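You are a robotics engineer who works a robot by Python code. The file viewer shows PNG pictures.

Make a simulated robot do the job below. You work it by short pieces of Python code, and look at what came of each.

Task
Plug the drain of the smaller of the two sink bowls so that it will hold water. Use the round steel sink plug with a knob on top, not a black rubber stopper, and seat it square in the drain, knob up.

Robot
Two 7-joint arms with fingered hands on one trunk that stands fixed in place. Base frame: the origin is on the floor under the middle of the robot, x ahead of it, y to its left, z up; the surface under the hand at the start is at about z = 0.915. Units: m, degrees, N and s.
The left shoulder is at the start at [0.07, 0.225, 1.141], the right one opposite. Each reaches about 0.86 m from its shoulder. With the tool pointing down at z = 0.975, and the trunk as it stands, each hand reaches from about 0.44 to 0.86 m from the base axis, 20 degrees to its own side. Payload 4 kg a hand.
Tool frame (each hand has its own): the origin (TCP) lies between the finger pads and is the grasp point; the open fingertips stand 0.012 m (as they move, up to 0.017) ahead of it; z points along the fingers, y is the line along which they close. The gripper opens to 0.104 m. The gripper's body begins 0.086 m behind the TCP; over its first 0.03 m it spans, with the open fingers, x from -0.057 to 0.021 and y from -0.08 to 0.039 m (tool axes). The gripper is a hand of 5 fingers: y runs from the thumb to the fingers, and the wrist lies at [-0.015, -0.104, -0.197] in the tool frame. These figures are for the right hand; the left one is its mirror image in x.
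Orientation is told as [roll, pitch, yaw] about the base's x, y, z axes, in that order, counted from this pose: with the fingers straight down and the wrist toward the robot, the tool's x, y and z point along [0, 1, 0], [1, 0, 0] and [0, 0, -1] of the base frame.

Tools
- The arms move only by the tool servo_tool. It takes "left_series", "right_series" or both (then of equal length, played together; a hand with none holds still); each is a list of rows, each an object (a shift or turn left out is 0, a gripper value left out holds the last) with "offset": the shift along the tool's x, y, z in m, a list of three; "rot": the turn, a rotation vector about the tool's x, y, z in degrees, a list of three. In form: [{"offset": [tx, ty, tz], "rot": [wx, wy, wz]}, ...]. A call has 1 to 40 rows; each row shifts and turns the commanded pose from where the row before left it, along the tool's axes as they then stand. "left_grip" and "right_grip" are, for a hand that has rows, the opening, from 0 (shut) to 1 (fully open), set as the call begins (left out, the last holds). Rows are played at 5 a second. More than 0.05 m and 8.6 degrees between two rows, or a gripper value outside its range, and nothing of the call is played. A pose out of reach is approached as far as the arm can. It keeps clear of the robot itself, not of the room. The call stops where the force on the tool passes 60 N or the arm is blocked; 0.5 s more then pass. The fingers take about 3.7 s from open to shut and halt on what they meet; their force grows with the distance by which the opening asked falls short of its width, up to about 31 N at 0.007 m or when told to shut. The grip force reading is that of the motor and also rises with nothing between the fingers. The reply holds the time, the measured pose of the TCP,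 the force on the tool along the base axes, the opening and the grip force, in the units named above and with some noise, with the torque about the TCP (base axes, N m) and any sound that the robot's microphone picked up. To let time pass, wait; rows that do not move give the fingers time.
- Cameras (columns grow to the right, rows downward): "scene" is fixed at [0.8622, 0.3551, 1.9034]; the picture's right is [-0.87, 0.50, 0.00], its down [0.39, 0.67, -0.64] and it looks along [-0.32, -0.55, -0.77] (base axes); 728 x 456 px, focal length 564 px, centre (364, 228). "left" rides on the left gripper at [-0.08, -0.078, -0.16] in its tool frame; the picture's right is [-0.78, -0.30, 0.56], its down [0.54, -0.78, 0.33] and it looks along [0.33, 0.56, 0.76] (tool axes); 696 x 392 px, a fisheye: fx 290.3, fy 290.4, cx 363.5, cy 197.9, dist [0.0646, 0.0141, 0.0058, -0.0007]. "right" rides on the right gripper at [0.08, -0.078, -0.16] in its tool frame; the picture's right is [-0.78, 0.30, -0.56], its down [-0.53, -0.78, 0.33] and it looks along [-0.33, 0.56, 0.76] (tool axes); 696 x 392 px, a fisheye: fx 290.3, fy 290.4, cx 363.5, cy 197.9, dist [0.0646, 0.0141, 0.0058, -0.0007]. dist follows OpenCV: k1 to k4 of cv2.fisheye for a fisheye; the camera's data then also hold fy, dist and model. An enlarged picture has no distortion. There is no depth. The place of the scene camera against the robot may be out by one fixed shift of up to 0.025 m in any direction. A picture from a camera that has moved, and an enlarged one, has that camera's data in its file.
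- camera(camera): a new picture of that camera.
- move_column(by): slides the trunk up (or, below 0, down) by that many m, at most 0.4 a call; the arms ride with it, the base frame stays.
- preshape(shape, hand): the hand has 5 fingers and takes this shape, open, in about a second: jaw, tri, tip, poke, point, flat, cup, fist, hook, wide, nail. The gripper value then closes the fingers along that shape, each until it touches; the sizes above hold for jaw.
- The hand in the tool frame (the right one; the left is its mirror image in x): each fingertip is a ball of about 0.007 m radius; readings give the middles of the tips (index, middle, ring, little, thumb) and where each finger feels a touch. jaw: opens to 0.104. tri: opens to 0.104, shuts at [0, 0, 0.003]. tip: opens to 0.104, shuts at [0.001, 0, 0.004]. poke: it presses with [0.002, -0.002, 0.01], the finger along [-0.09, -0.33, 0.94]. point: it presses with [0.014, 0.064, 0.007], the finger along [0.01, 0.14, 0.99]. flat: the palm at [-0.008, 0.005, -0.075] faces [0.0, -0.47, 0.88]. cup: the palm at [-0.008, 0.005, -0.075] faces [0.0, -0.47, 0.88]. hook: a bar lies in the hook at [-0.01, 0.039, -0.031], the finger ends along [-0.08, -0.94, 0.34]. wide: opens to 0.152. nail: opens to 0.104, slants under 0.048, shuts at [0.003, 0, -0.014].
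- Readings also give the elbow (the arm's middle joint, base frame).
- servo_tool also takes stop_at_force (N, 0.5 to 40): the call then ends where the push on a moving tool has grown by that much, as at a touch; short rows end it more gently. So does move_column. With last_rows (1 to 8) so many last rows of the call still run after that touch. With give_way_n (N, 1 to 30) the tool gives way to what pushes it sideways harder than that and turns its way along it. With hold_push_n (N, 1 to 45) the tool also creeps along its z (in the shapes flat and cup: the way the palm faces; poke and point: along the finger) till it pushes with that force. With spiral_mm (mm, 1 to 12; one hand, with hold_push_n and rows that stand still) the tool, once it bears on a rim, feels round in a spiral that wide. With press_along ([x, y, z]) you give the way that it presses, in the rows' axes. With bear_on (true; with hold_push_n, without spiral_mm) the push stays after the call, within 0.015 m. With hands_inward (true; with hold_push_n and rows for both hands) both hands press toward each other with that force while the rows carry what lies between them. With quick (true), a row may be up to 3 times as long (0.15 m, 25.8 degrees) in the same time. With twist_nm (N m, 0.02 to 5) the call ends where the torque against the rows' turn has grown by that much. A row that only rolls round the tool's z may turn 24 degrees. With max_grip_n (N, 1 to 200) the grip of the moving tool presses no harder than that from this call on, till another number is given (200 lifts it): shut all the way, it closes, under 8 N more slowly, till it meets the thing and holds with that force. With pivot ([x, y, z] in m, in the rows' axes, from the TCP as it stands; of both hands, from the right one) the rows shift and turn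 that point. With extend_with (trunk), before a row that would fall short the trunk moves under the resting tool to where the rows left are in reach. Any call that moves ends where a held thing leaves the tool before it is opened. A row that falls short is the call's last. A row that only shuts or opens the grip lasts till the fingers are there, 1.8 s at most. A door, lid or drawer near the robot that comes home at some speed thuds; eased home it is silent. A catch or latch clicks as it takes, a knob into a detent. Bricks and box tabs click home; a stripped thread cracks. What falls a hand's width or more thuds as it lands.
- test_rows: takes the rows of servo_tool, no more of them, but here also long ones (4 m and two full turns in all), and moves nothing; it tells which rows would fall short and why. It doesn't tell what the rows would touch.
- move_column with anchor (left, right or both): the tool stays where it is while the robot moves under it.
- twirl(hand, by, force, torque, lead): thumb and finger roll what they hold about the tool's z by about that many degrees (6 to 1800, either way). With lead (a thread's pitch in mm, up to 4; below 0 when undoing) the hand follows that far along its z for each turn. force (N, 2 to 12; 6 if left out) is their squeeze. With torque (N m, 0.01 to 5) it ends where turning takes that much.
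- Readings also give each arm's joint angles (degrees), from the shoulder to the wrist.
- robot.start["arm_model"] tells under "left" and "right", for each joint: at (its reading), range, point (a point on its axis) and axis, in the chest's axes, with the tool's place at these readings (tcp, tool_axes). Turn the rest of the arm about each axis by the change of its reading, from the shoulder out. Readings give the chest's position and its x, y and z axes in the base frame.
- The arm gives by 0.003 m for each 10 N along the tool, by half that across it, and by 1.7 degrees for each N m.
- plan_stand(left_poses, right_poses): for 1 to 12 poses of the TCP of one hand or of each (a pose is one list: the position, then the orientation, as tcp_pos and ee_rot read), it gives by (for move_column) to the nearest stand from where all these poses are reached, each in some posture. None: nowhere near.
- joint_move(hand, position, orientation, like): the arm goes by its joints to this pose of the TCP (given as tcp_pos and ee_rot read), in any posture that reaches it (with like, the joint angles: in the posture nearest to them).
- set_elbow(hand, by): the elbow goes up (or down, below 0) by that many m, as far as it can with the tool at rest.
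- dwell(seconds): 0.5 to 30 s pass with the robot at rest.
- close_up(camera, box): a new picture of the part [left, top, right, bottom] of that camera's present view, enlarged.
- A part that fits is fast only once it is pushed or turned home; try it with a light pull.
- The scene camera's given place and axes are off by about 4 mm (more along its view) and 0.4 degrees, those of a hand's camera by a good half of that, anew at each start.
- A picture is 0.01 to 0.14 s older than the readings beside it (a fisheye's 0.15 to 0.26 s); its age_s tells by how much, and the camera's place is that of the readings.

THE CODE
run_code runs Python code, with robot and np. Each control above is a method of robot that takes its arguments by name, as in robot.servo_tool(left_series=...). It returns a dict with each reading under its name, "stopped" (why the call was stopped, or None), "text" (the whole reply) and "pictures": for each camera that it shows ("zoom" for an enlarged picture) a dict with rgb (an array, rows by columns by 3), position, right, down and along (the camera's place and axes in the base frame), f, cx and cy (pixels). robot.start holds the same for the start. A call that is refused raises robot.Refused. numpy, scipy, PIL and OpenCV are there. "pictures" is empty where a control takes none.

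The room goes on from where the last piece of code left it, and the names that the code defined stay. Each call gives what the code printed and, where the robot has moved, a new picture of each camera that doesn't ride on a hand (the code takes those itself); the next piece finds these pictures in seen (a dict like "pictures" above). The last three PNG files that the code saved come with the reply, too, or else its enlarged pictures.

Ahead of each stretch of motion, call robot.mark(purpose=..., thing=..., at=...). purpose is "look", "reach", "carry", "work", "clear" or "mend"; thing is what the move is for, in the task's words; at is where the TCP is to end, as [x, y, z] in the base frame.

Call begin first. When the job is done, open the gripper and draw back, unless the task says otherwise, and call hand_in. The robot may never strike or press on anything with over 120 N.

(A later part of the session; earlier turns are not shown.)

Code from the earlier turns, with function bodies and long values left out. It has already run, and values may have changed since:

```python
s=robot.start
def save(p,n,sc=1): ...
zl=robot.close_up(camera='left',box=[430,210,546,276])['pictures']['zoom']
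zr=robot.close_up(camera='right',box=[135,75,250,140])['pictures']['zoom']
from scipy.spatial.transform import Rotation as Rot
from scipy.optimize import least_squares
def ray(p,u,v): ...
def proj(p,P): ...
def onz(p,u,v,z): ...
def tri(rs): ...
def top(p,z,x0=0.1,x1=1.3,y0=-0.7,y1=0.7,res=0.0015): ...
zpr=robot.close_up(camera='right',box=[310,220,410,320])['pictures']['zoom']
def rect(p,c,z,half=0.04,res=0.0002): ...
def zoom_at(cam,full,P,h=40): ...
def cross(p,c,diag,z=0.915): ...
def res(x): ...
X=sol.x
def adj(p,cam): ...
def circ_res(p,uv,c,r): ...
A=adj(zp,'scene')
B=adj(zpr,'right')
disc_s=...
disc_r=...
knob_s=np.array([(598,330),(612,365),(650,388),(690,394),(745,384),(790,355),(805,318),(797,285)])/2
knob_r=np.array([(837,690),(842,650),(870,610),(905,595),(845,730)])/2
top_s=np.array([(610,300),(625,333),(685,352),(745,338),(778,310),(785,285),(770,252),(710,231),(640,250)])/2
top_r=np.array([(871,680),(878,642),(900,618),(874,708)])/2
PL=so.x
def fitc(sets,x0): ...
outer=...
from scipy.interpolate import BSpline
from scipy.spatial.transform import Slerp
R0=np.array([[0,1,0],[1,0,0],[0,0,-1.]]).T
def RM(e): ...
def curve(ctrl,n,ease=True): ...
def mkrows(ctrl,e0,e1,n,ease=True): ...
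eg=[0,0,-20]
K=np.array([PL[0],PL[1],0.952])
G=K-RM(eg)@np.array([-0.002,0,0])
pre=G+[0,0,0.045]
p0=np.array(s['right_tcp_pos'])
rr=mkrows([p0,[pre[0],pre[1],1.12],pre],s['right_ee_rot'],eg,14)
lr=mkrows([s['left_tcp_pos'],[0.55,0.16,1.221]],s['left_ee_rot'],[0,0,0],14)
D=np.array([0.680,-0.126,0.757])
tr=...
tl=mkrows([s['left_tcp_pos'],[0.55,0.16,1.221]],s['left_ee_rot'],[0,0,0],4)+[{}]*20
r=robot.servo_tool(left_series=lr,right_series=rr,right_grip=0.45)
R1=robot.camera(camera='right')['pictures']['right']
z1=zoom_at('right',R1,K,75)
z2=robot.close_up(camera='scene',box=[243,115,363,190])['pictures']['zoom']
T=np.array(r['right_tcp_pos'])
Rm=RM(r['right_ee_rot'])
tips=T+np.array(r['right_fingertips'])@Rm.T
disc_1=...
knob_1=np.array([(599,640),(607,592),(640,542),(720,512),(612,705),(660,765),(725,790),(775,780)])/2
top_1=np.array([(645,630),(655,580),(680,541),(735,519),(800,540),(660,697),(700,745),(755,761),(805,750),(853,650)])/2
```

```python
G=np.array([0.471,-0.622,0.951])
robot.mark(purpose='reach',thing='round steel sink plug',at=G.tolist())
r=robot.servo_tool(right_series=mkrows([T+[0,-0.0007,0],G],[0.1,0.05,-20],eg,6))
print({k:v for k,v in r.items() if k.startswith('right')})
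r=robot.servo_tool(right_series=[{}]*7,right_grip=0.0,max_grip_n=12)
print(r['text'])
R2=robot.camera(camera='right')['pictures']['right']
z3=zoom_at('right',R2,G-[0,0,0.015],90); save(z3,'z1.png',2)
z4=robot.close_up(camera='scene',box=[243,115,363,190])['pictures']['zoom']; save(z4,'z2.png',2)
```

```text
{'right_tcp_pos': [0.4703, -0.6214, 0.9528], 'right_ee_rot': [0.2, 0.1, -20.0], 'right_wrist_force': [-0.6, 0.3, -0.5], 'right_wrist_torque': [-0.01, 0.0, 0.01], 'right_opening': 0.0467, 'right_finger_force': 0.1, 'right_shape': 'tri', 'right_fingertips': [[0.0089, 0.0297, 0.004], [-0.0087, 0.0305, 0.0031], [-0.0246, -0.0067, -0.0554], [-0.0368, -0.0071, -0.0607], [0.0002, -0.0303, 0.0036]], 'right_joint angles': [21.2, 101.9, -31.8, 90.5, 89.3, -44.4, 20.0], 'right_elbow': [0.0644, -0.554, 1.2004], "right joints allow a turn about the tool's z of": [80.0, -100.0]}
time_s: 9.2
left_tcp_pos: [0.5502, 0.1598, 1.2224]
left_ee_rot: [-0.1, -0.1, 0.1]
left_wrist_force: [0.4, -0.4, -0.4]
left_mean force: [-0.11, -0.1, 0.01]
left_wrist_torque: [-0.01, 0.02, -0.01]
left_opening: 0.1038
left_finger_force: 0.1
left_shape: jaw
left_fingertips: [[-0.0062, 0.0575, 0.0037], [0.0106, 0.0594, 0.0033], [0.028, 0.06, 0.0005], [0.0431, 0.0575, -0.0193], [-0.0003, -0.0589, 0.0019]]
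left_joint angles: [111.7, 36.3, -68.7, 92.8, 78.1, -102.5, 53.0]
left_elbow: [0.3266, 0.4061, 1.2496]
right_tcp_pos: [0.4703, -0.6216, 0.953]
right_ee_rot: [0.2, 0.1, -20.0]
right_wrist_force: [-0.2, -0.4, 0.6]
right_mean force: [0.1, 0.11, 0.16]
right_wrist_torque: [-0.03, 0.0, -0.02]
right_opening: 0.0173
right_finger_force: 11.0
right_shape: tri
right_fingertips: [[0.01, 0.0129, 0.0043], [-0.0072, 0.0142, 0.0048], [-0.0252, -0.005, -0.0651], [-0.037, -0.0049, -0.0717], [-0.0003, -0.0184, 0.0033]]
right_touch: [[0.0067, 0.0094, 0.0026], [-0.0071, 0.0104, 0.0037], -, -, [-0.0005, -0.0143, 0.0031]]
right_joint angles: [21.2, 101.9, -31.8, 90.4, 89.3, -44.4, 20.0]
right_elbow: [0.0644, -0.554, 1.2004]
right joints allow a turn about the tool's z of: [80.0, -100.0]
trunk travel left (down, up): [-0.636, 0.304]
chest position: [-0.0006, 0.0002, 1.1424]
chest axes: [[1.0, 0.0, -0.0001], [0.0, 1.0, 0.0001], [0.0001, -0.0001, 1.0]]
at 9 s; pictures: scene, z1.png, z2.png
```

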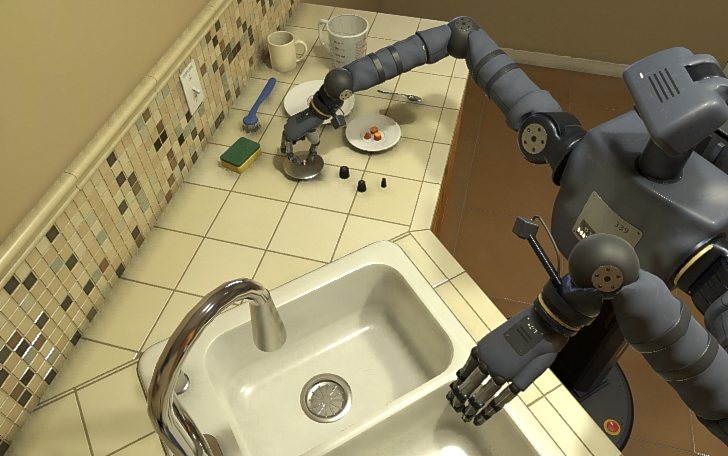

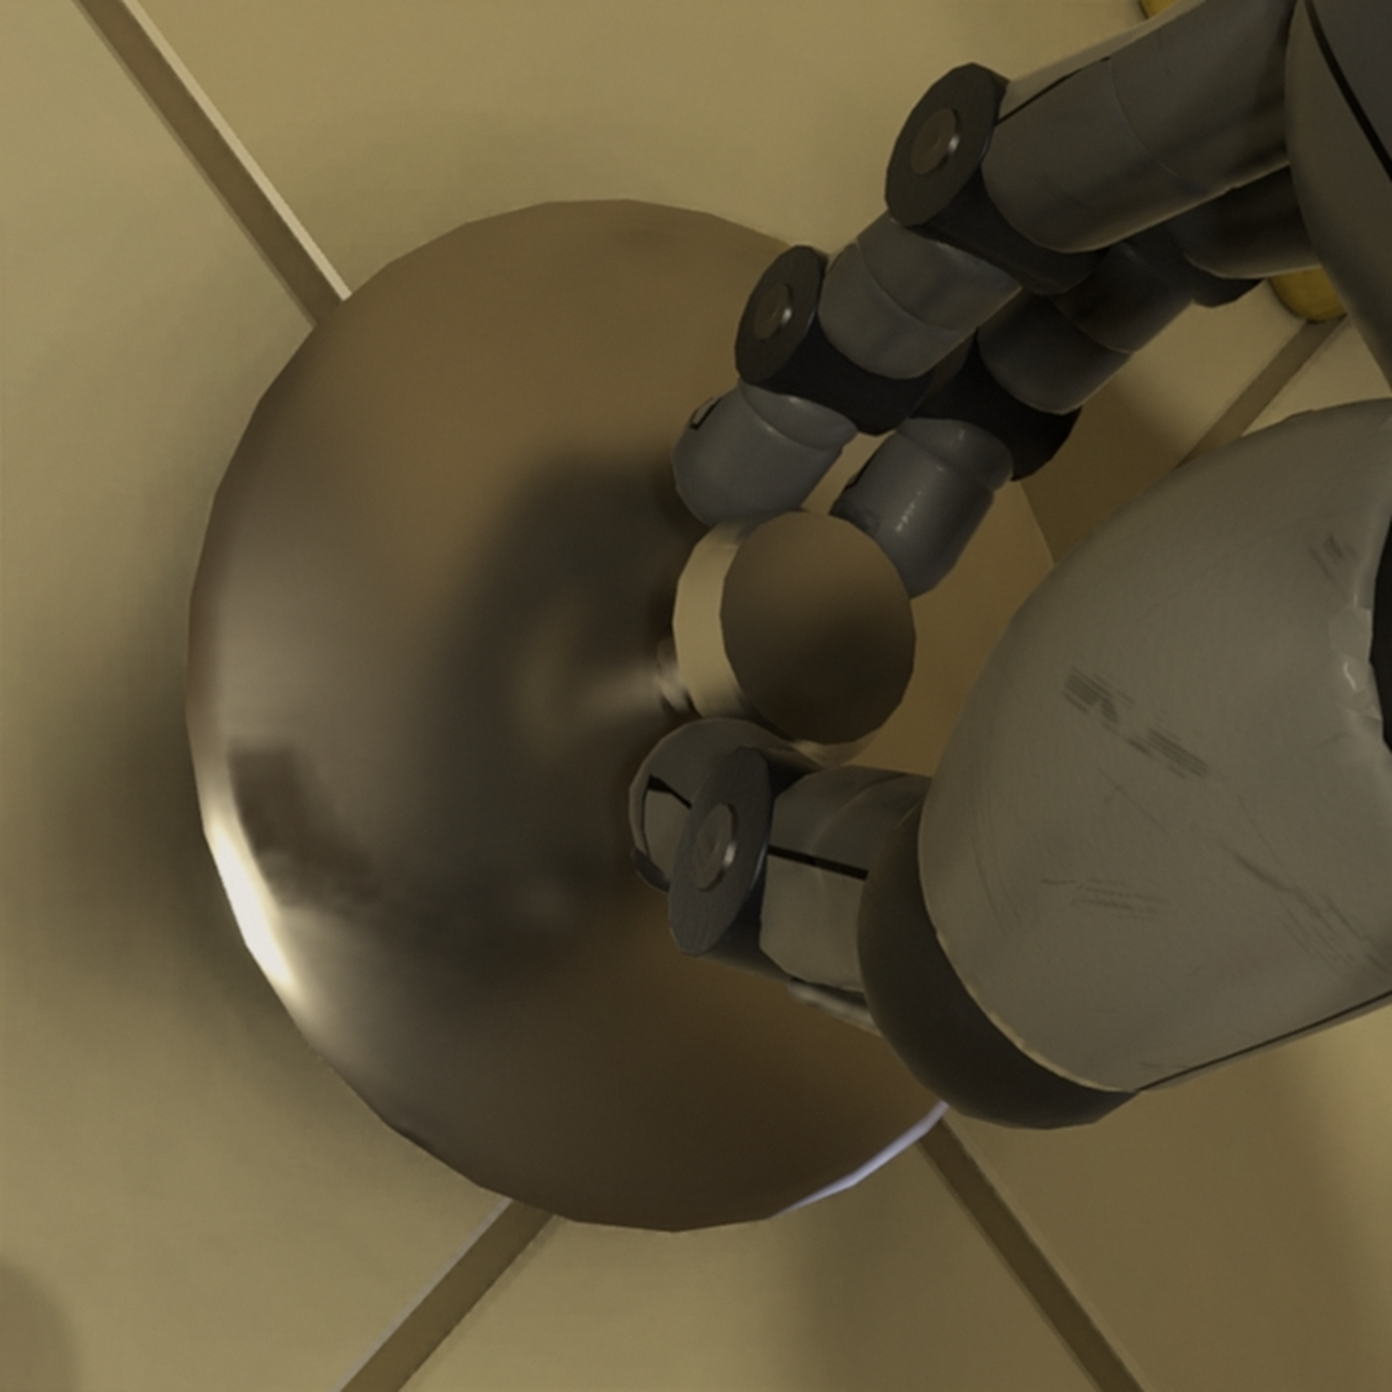

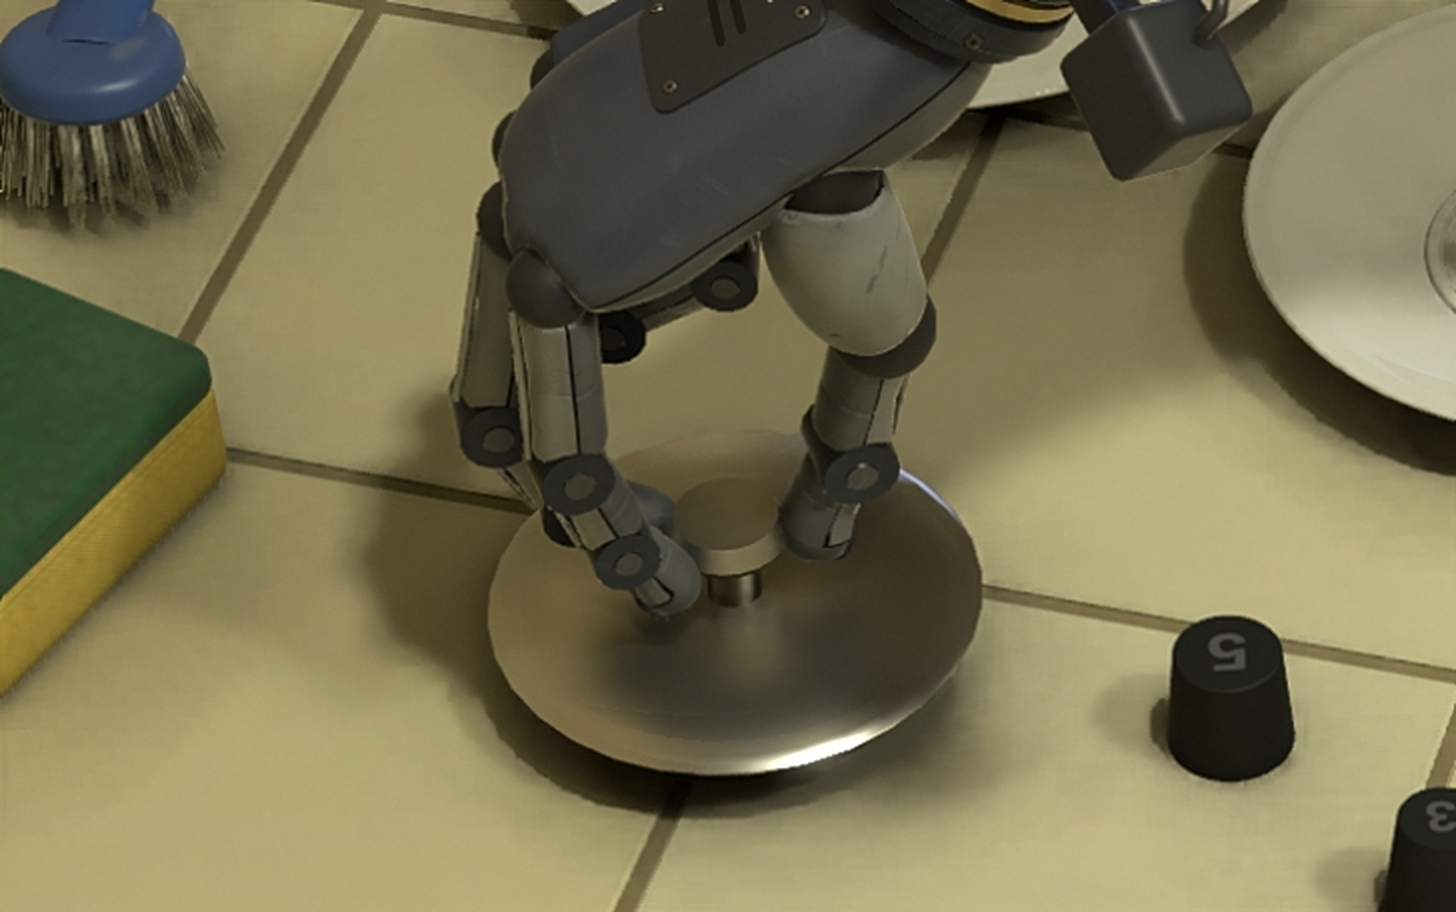

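```python
rg=r
P1=np.array([0.681,-0.126,0.90])
Tg=np.array(r['right_tcp_pos'])
ctrl=[Tg,Tg+[0,0,0.08],[0.55,-0.45,1.04],[0.66,-0.17,1.04],P1+[0,0,0.10],P1]
Pp,_=curve(ctrl,26); print(Pp[::2].round(3))
rows=mkrows(ctrl,r['right_ee_rot'],[0,0,0],26)
t=robot.test_rows(right_series=rows)['text']; print(t)
if t.startswith('every row'):
    robot.mark(purpose='carry',thing='round steel sink plug',at=P1.tolist())
    r=robot.servo_tool(right_series=rows)
    print(r['text'])
    R3=robot.camera(camera='right')['pictures']['right']; save(R3,'r.png',2)
    z5=robot.close_up(camera='right',box=[210,170,410,370])['pictures']['zoom']; save(z5,'z1.png',2)
    z6=robot.close_up(camera='scene',box=[220,305,412,425])['pictures']['zoom']; save(z6,'z2.png',2)
```

```text
[[ 0.47  -0.622  0.953]
 [ 0.471 -0.621  0.964]
 [ 0.475 -0.611  0.994]
 [ 0.491 -0.576  1.022]
 [ 0.515 -0.522  1.034]
 [ 0.543 -0.458  1.038]
 [ 0.573 -0.388  1.039]
 [ 0.602 -0.316  1.039]
 [ 0.63  -0.246  1.035]
 [ 0.657 -0.182  1.025]
 [ 0.675 -0.139  0.989]
 [ 0.68  -0.128  0.943]
 [ 0.681 -0.126  0.911]
 [ 0.681 -0.126  0.9  ]]
every row is in reach
right fingertips at the last pose, as now bent (base frame): [[0.694, -0.117, 0.893], [0.696, -0.135, 0.893], [0.676, -0.152, 0.962], [0.676, -0.164, 0.968], [0.662, -0.127, 0.894]]
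time_s: 12.3
left_tcp_pos: [0.5512, 0.1609, 1.2208]
left_ee_rot: [-0.1, 0.0, 0.1]
left_wrist_force: [-0.1, 0.1, 0.2]
left_wrist_torque: [0.02, 0.06, 0.0]
left_opening: 0.1038
left_finger_force: 0.1
left_shape: jaw
left_fingertips: [[-0.0062, 0.0575, 0.0037], [0.0106, 0.0594, 0.0033], [0.028, 0.06, 0.0005], [0.0431, 0.0575, -0.0193], [-0.0003, -0.0589, 0.0019]]
left_joint angles: [111.7, 36.3, -68.7, 92.9, 78.0, -102.5, 53.0]
left_elbow: [0.3246, 0.4052, 1.2491]
right_tcp_pos: [0.5521, -0.4388, 1.0363]
right_ee_rot: [-0.4, 0.1, -12.8]
right_wrist_force: [0.1, -0.7, -0.1]
right_wrist_torque: [0.0, 0.0, 0.02]
right_opening: 0.006
right_finger_force: 0.1
right_shape: tri
right_fingertips: [[0.0085, 0.0055, 0.0043], [-0.0083, 0.0106, 0.0032], [-0.025, -0.007, -0.0562], [-0.0359, -0.0074, -0.0628], [-0.0005, -0.0109, 0.0018]]
right_joint angles: [56.0, 66.9, -29.0, 100.9, 59.8, -90.0, 31.6]
right_elbow: [0.1957, -0.5234, 1.0811]
right joints allow a turn about the tool's z of: [140.0, -110.0]
trunk travel left (down, up): [-0.636, 0.304]
chest position: [0.002, 0.0005, 1.1407]
chest axes: [[1.0, 0.0, -0.001], [0.0, 1.0, -0.0007], [0.001, 0.0007, 1.0]]
stopped in row 11 (right hand): the held thing left the tool; the commanded pose is now the measured one
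at 13 s; pictures: scene, r.png, z1.png, z2.png
```

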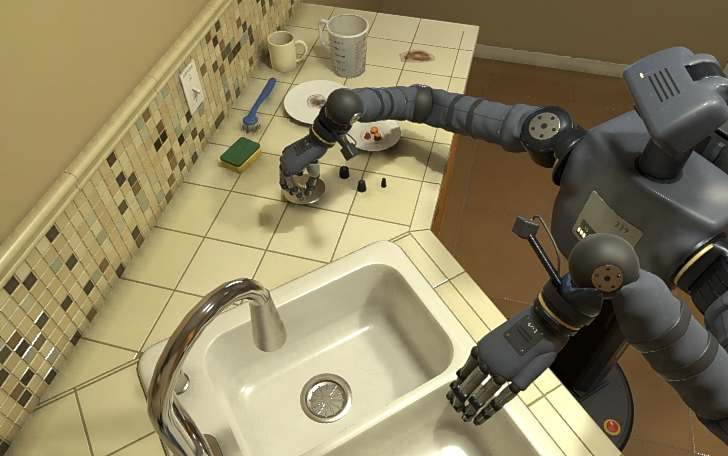

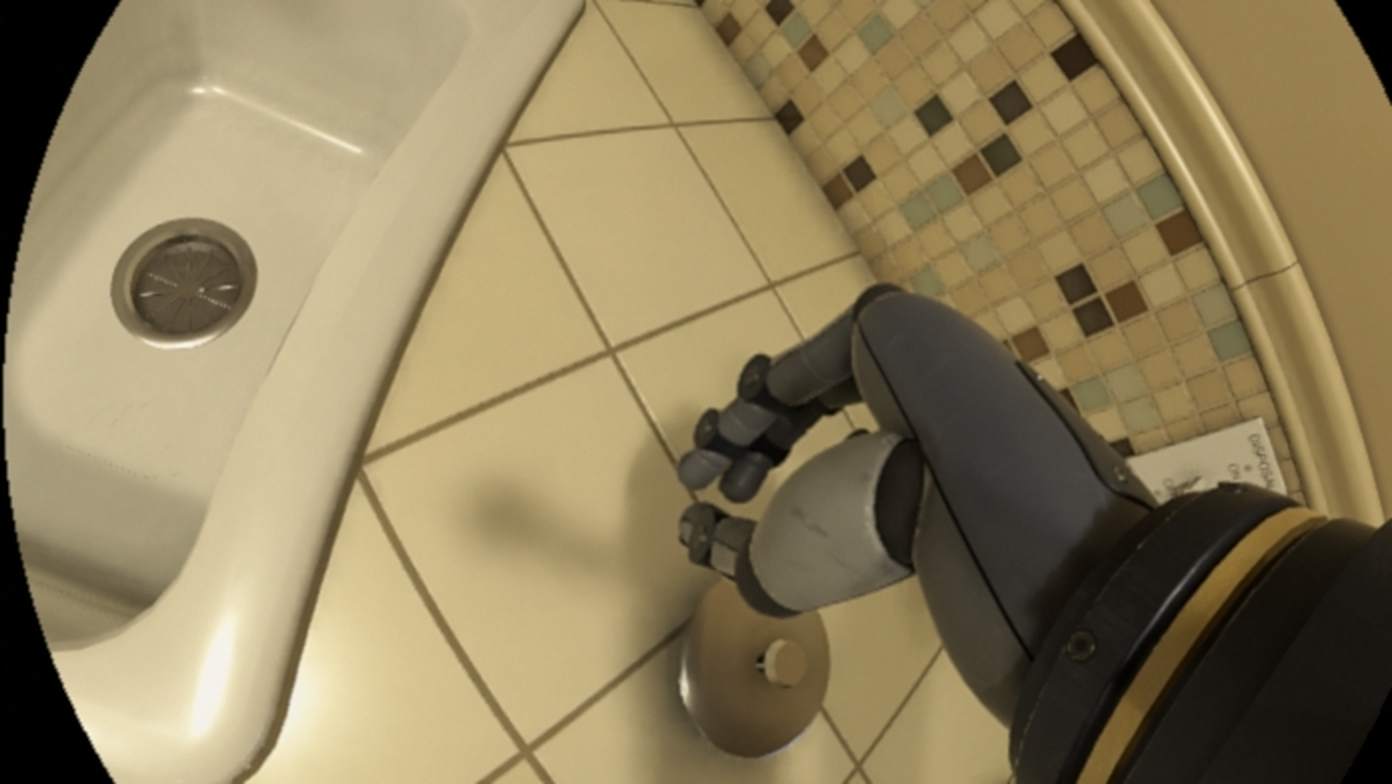

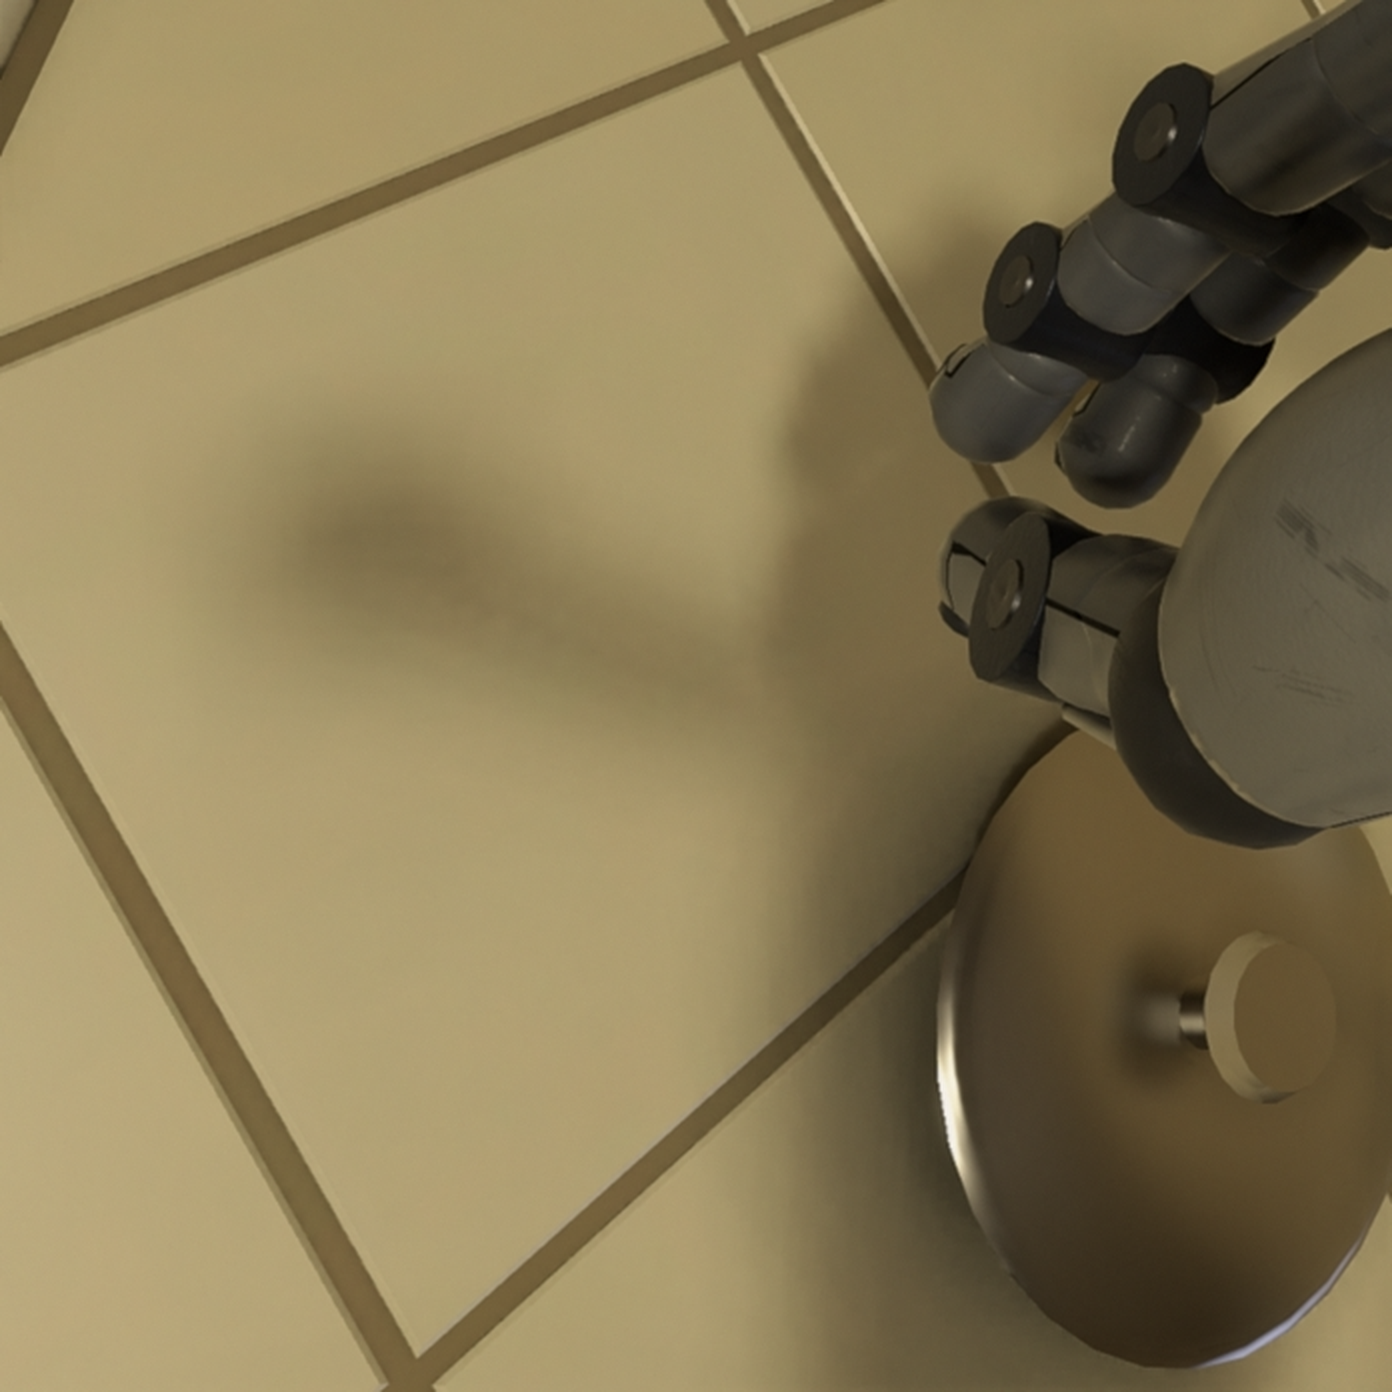

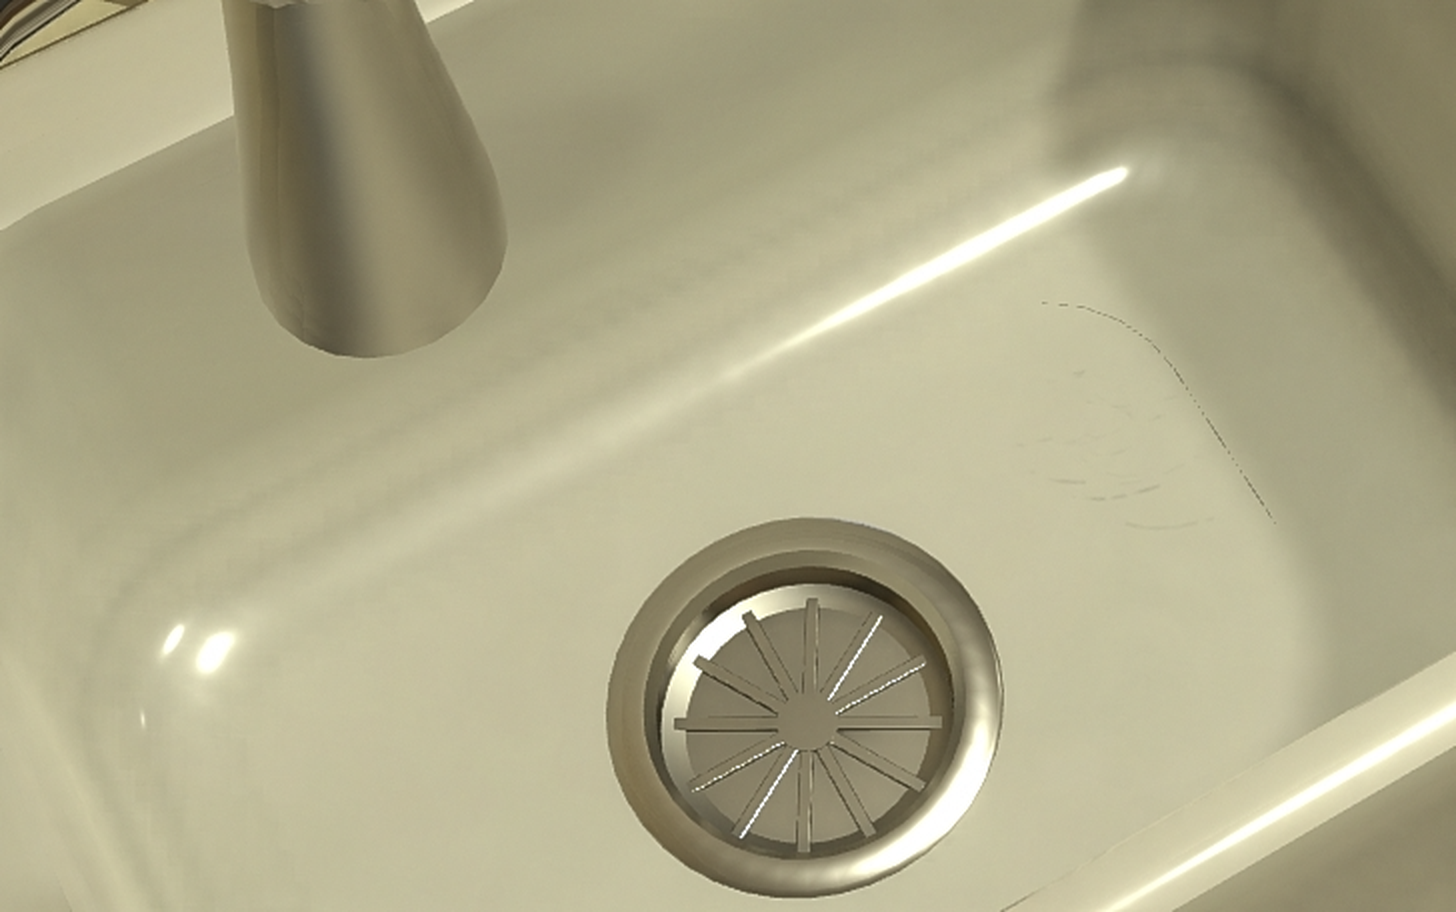

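```python
print({k:v for k,v in r.items() if k not in('text','pictures') and not k.startswith('left')})
z7=robot.close_up(camera='right',box=[322,275,432,385])['pictures']['zoom']; save(z7,'z1.png',2)
z8=robot.close_up(camera='scene',box=[268,140,396,220])['pictures']['zoom']; save(z8,'z2.png',2)
z9=robot.close_up(camera='right',box=[45,95,140,190])['pictures']['zoom']; save(z9,'z3.png',2)
disc_5=np.array([(937,1040),(945,945),(985,830),(1030,768),(1075,732),(950,1150),(1000,1260),(1080,1340),(1180,1367),(1280,1332),(1350,1270),(1365,835)])/2
so=least_squares(lambda x:circ_res(z5,disc_5,x,0.0513),[0.5,-0.55,0.93]); print(so.x.round(4),np.abs(so.fun).max())
print(onz(z5,1285/2,1017/2,0.956))
```

```text
{'stopped': 'stopped in row 11 (right hand): the held thing left the tool; the commanded pose is now the measured one', 'time_s': 12.3, 'right_tcp_pos': [0.5521, -0.4388, 1.0363], 'right_ee_rot': [-0.4, 0.1, -12.8], 'right_wrist_force': [0.1, -0.7, -0.1], 'right_wrist_torque': [0.0, 0.0, 0.02], 'right_opening': 0.006, 'right_finger_force': 0.1, 'right_shape': 'tri', 'right_fingertips': [[0.0085, 0.0055, 0.0043], [-0.0083, 0.0106, 0.0032], [-0.025, -0.007, -0.0562], [-0.0359, -0.0074, -0.0628], [-0.0005, -0.0109, 0.0018]], 'right_joint angles': [56.0, 66.9, -29.0, 100.9, 59.8, -90.0, 31.6], 'right_elbow': [0.1957, -0.5234, 1.0811], "right joints allow a turn about the tool's z of": [140.0, -110.0], 'trunk travel left (down, up)': [-0.636, 0.304], 'chest position': [0.002, 0.0005, 1.1407], 'chest axes': [[1.0, 0.0, -0.001], [0.0, 1.0, -0.0007], [0.001, 0.0007, 1.0]], 'stopped in row 11 (right hand)': 'the held thing left the tool; the commanded pose is now the measured one'}
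[ 0.507  -0.5439  0.9364] 0.0007772325220456247
[ 0.50724078 -0.54726502  0.956     ]
at 13 s; pictures: z1.png, z2.png, z3.png
```

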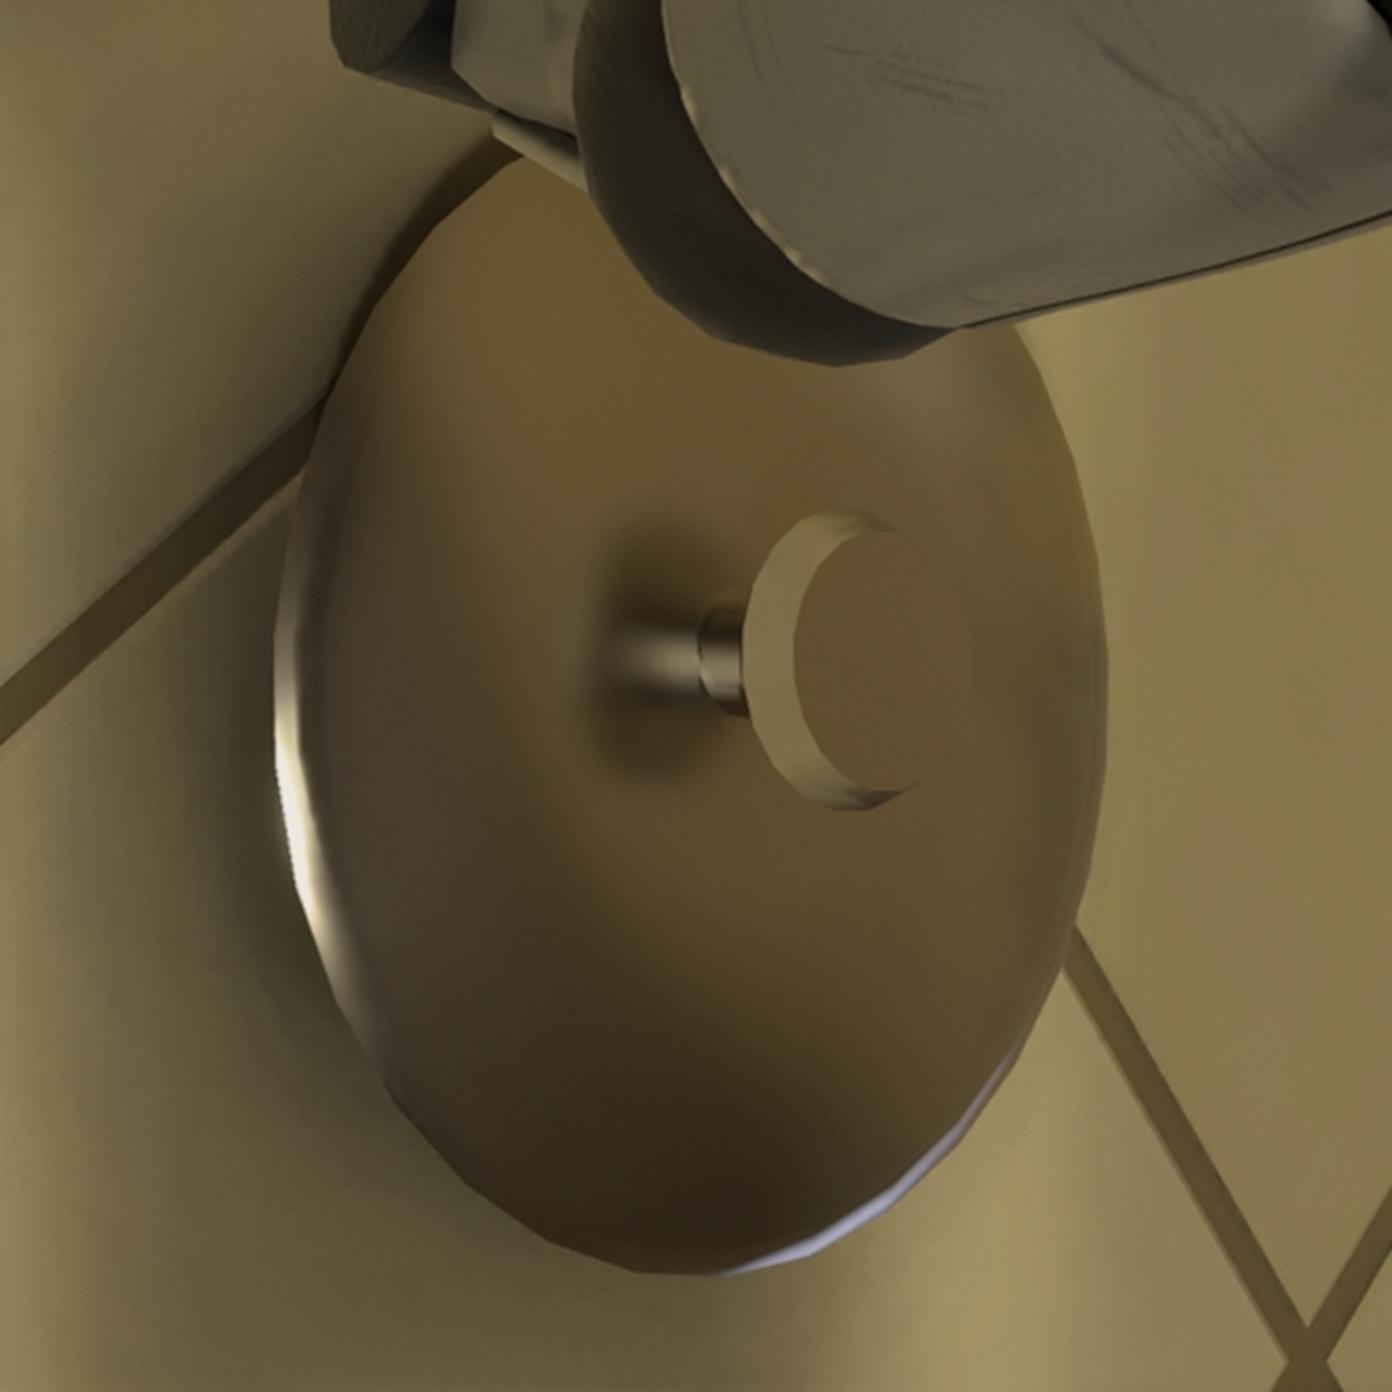

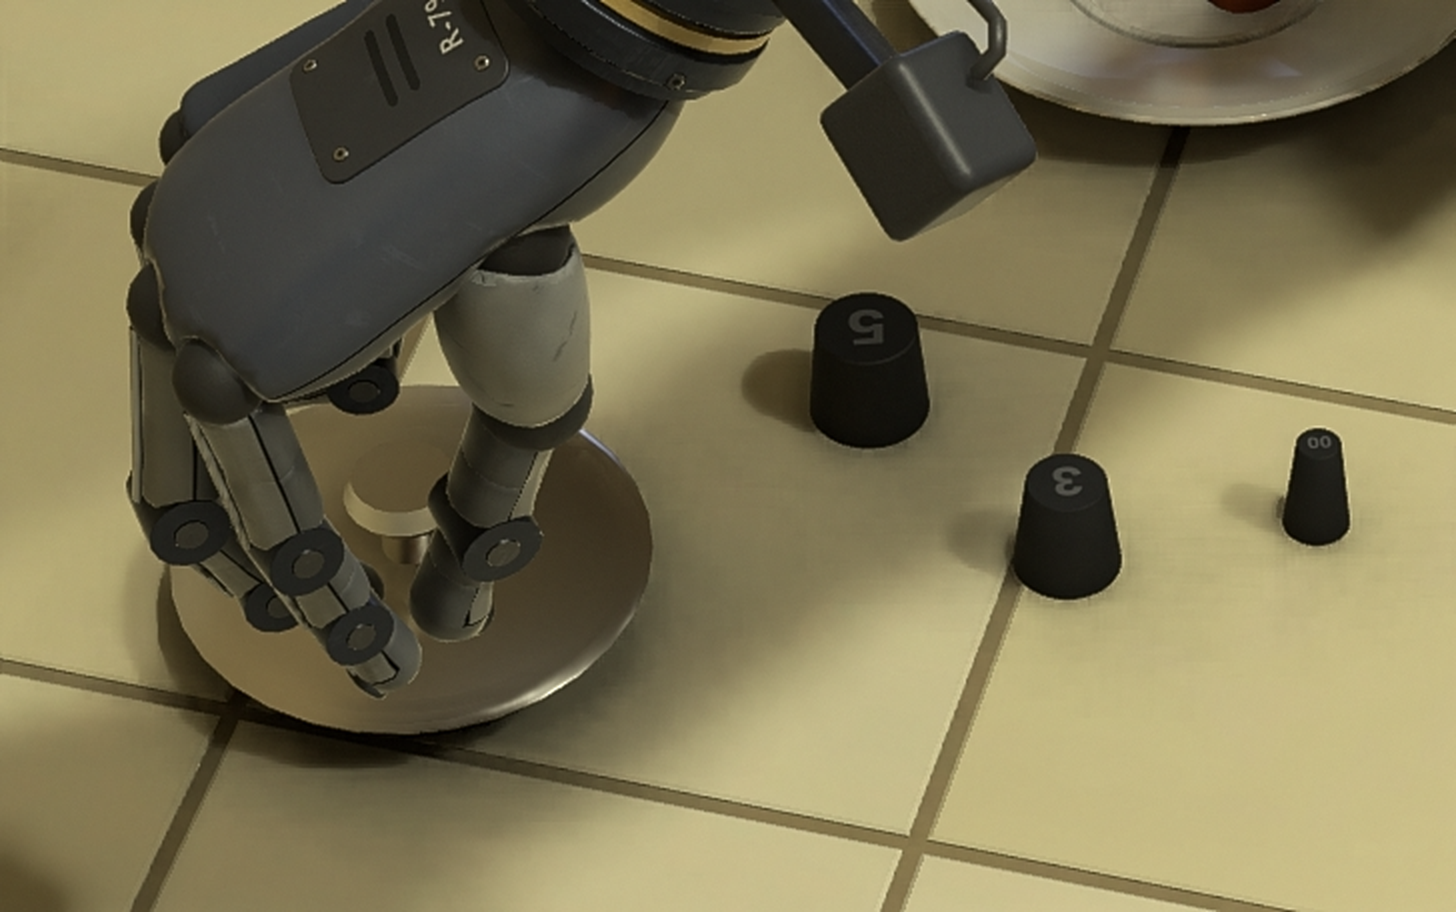

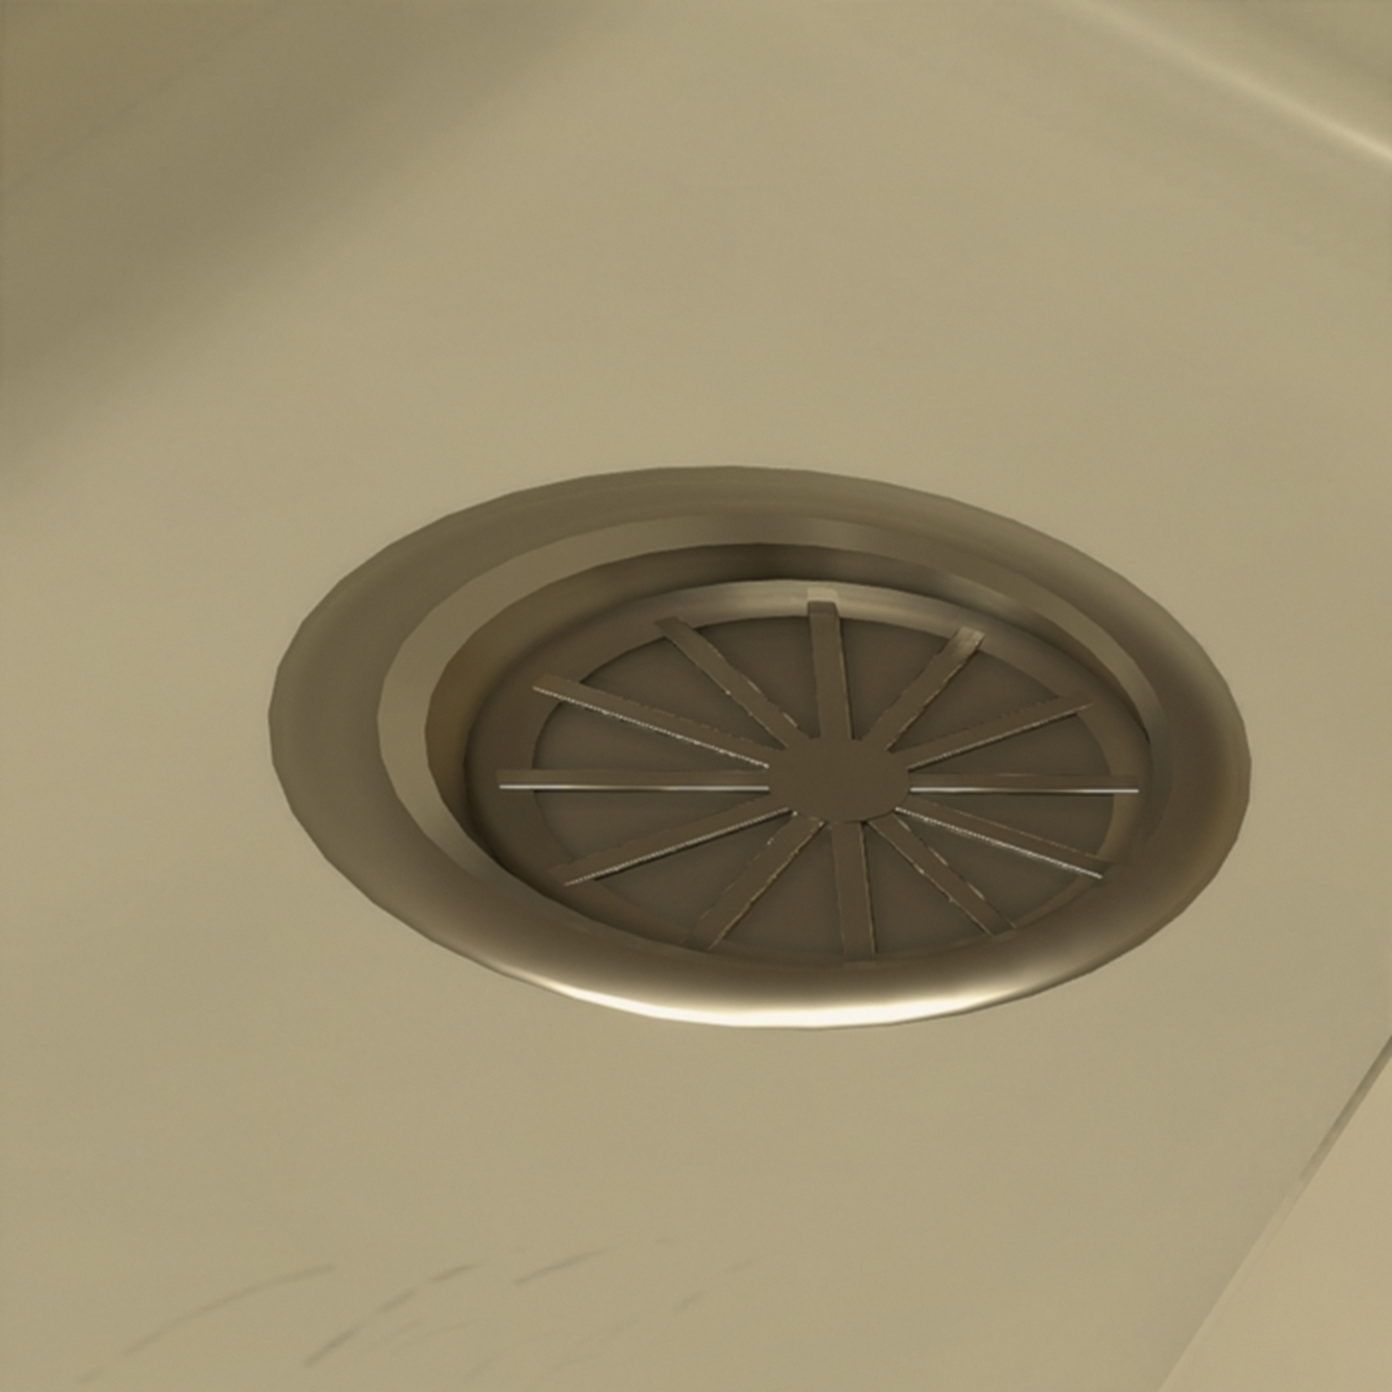

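```python
disc_7=np.array([(274,700),(293,510),(328,395),(430,232),(523,157),(1020,330),(1075,462),(1108,670),(1077,920),(1020,1050),(890,1207),(720,1276),(550,1242),(400,1108),(300,895)])/2
disc_8=np.array([(171,570),(195,655),(260,706),(390,734),(520,710),(615,640),(653,545),(635,478),(585,428),(430,385)])/2
A8=adj(z8,'scene')
for rd in (0.051,0.0515,0.052):
    so=least_squares(lambda x:circ_res(z7,disc_7,x,rd),[0.5,-0.55,0.93]); print(rd,so.x.round(4),np.abs(so.fun).max())
so=least_squares(lambda x:np.r_[circ_res(z7,disc_7,x[:3],x[3]),0.3*circ_res(A8,disc_8,x[:3],x[3])],[0.5,-0.55,0.93,0.0515]); print(so.x.round(4),np.abs(so.fun).max())
for zd in (0.931,0.933):
  for p,uv in ((z7,disc_7),(A8,disc_8)):
    s2=least_squares(lambda x:circ_res(p,uv,(x[0],x[1],zd),x[2]),[0.5,-0.55,0.05]); print(zd,s2.x.round(4))
c=so.x
for n,uv in (('stem base',[(698,655),(705,620),(708,695),(730,713)]),('rim',[(742,660),(755,580),(810,517),(850,509),(765,750),(835,808),(868,810)]),('top',[(794,660),(805,595),(850,540),(812,740),(870,791),(900,791)])):
    s2=least_squares(lambda x:circ_res(z7,np.array(uv)/2,(c[0],c[1],x[0]),x[1]),[0.94,0.01]); print(n,s2.x.round(4),np.abs(s2.fun).max())
o9=[(268,720),(340,580),(520,490),(730,465),(1000,512),(1200,650),(1251,775),(1190,895),(1010,997),(810,1028),(540,985),(340,868)]
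print('drain',fitc(outer+[(z9,o9)],[0.68,-0.126,0.735,0.057]),fitc([(zl,outer[1][1]),(zr,outer[2][1]),(z9,o9)],[0.68,-0.126,0.735,0.057]))
# plug in the tool at the first grip
disc_3=np.array([(186,680),(215,495),(260,400),(347,297),(460,226),(620,199),(780,238),(205,830),(300,1030),(400,1133),(520,1200),(675,1232),(850,1184),(945,1108)])/2
s2=least_squares(lambda x:circ_res(z3,disc_3,x,c[3]),[0.47,-0.62,0.93]); print(s2.x.round(4),np.abs(s2.fun).max(), RM(rg['right_ee_rot']).T@(s2.x-Tg))
```

```text
0.051 [ 0.507  -0.5427  0.9379] 0.00018799181019437533
0.0515 [ 0.5071 -0.5447  0.9353] 0.00018983486722519427
0.052 [ 0.5072 -0.5466  0.9328] 0.00019167792457919913
[ 0.5072 -0.548   0.9309  0.0524] 0.0006750860320471223
0.931 [ 0.5073 -0.548   0.0524]
0.931 [ 0.5066 -0.546   0.0522]
0.933 [ 0.5072 -0.5465  0.052 ]
0.933 [ 0.5073 -0.5442  0.0521]
stem base [0.9339 0.0059] 0.00018774127680278637
rim [0.9502 0.013 ] 0.0002081629679350494
top [0.9555 0.011 ] 7.407147400148584e-05
drain (array([ 0.6803, -0.1261,  0.737 ,  0.0577]), np.float64(0.0018)) (array([ 0.6783, -0.1278,  0.7412,  0.0572]), np.float64(0.0021))
[ 0.47   -0.6233  0.9293] 0.00024409830340109406 [-0.00178318  0.00037312  0.02369194]
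at 13 s; pictures: none, as the robot has not moved
```

```python
def show(r):
    print({k[6:]:v for k,v in r.items() if k.startswith('right_')}, r['stopped'])
    for ln in r['text'].split('\n'):
        if not ln.startswith(('left','right_','chest','trunk','right joints')): print('  ',ln)
G2=np.array([0.5075,-0.5472,0.945]); e2=[0,0,-10]
T=np.array(r['right_tcp_pos'])
robot.mark(purpose='mend',thing='round steel sink plug',at=G2.tolist())
rows=mkrows([T,[0.515,-0.53,1.03],G2+[0,0,0.06],G2+[0,0,0.007]],r['right_ee_rot'],e2,13)
r=robot.servo_tool(right_series=rows,right_grip=0.42); show(r)
R4=robot.camera(camera='right')['pictures']['right']
z10=zoom_at('right',R4,G2-[0,0,0.01],90); save(z10,'z1.png',2)
z11=robot.close_up(camera='scene',box=[243,135,363,210])['pictures']['zoom']; save(z11,'z2.png',2)
```

```text
{'tcp_pos': [0.5059, -0.5476, 0.9519], 'ee_rot': [0.2, 0.2, -10.2], 'wrist_force': [0.5, 0.4, 0.3], 'wrist_torque': [0.0, -0.04, 0.0], 'opening': 0.0428, 'finger_force': 0.1, 'shape': 'tri', 'fingertips': [[0.0091, 0.0287, 0.003], [-0.0082, 0.0291, 0.0035], [-0.0249, -0.0073, -0.0547], [-0.036, -0.0082, -0.0617], [-0.0003, -0.03, 0.0028]], 'joint angles': [30.6, 89.9, -29.1, 95.5, 78.9, -56.2, 19.1], 'elbow': [0.0923, -0.5556, 1.1433]} None
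   time_s: 15.6
at 16 s; pictures: scene, z1.png, z2.png
```

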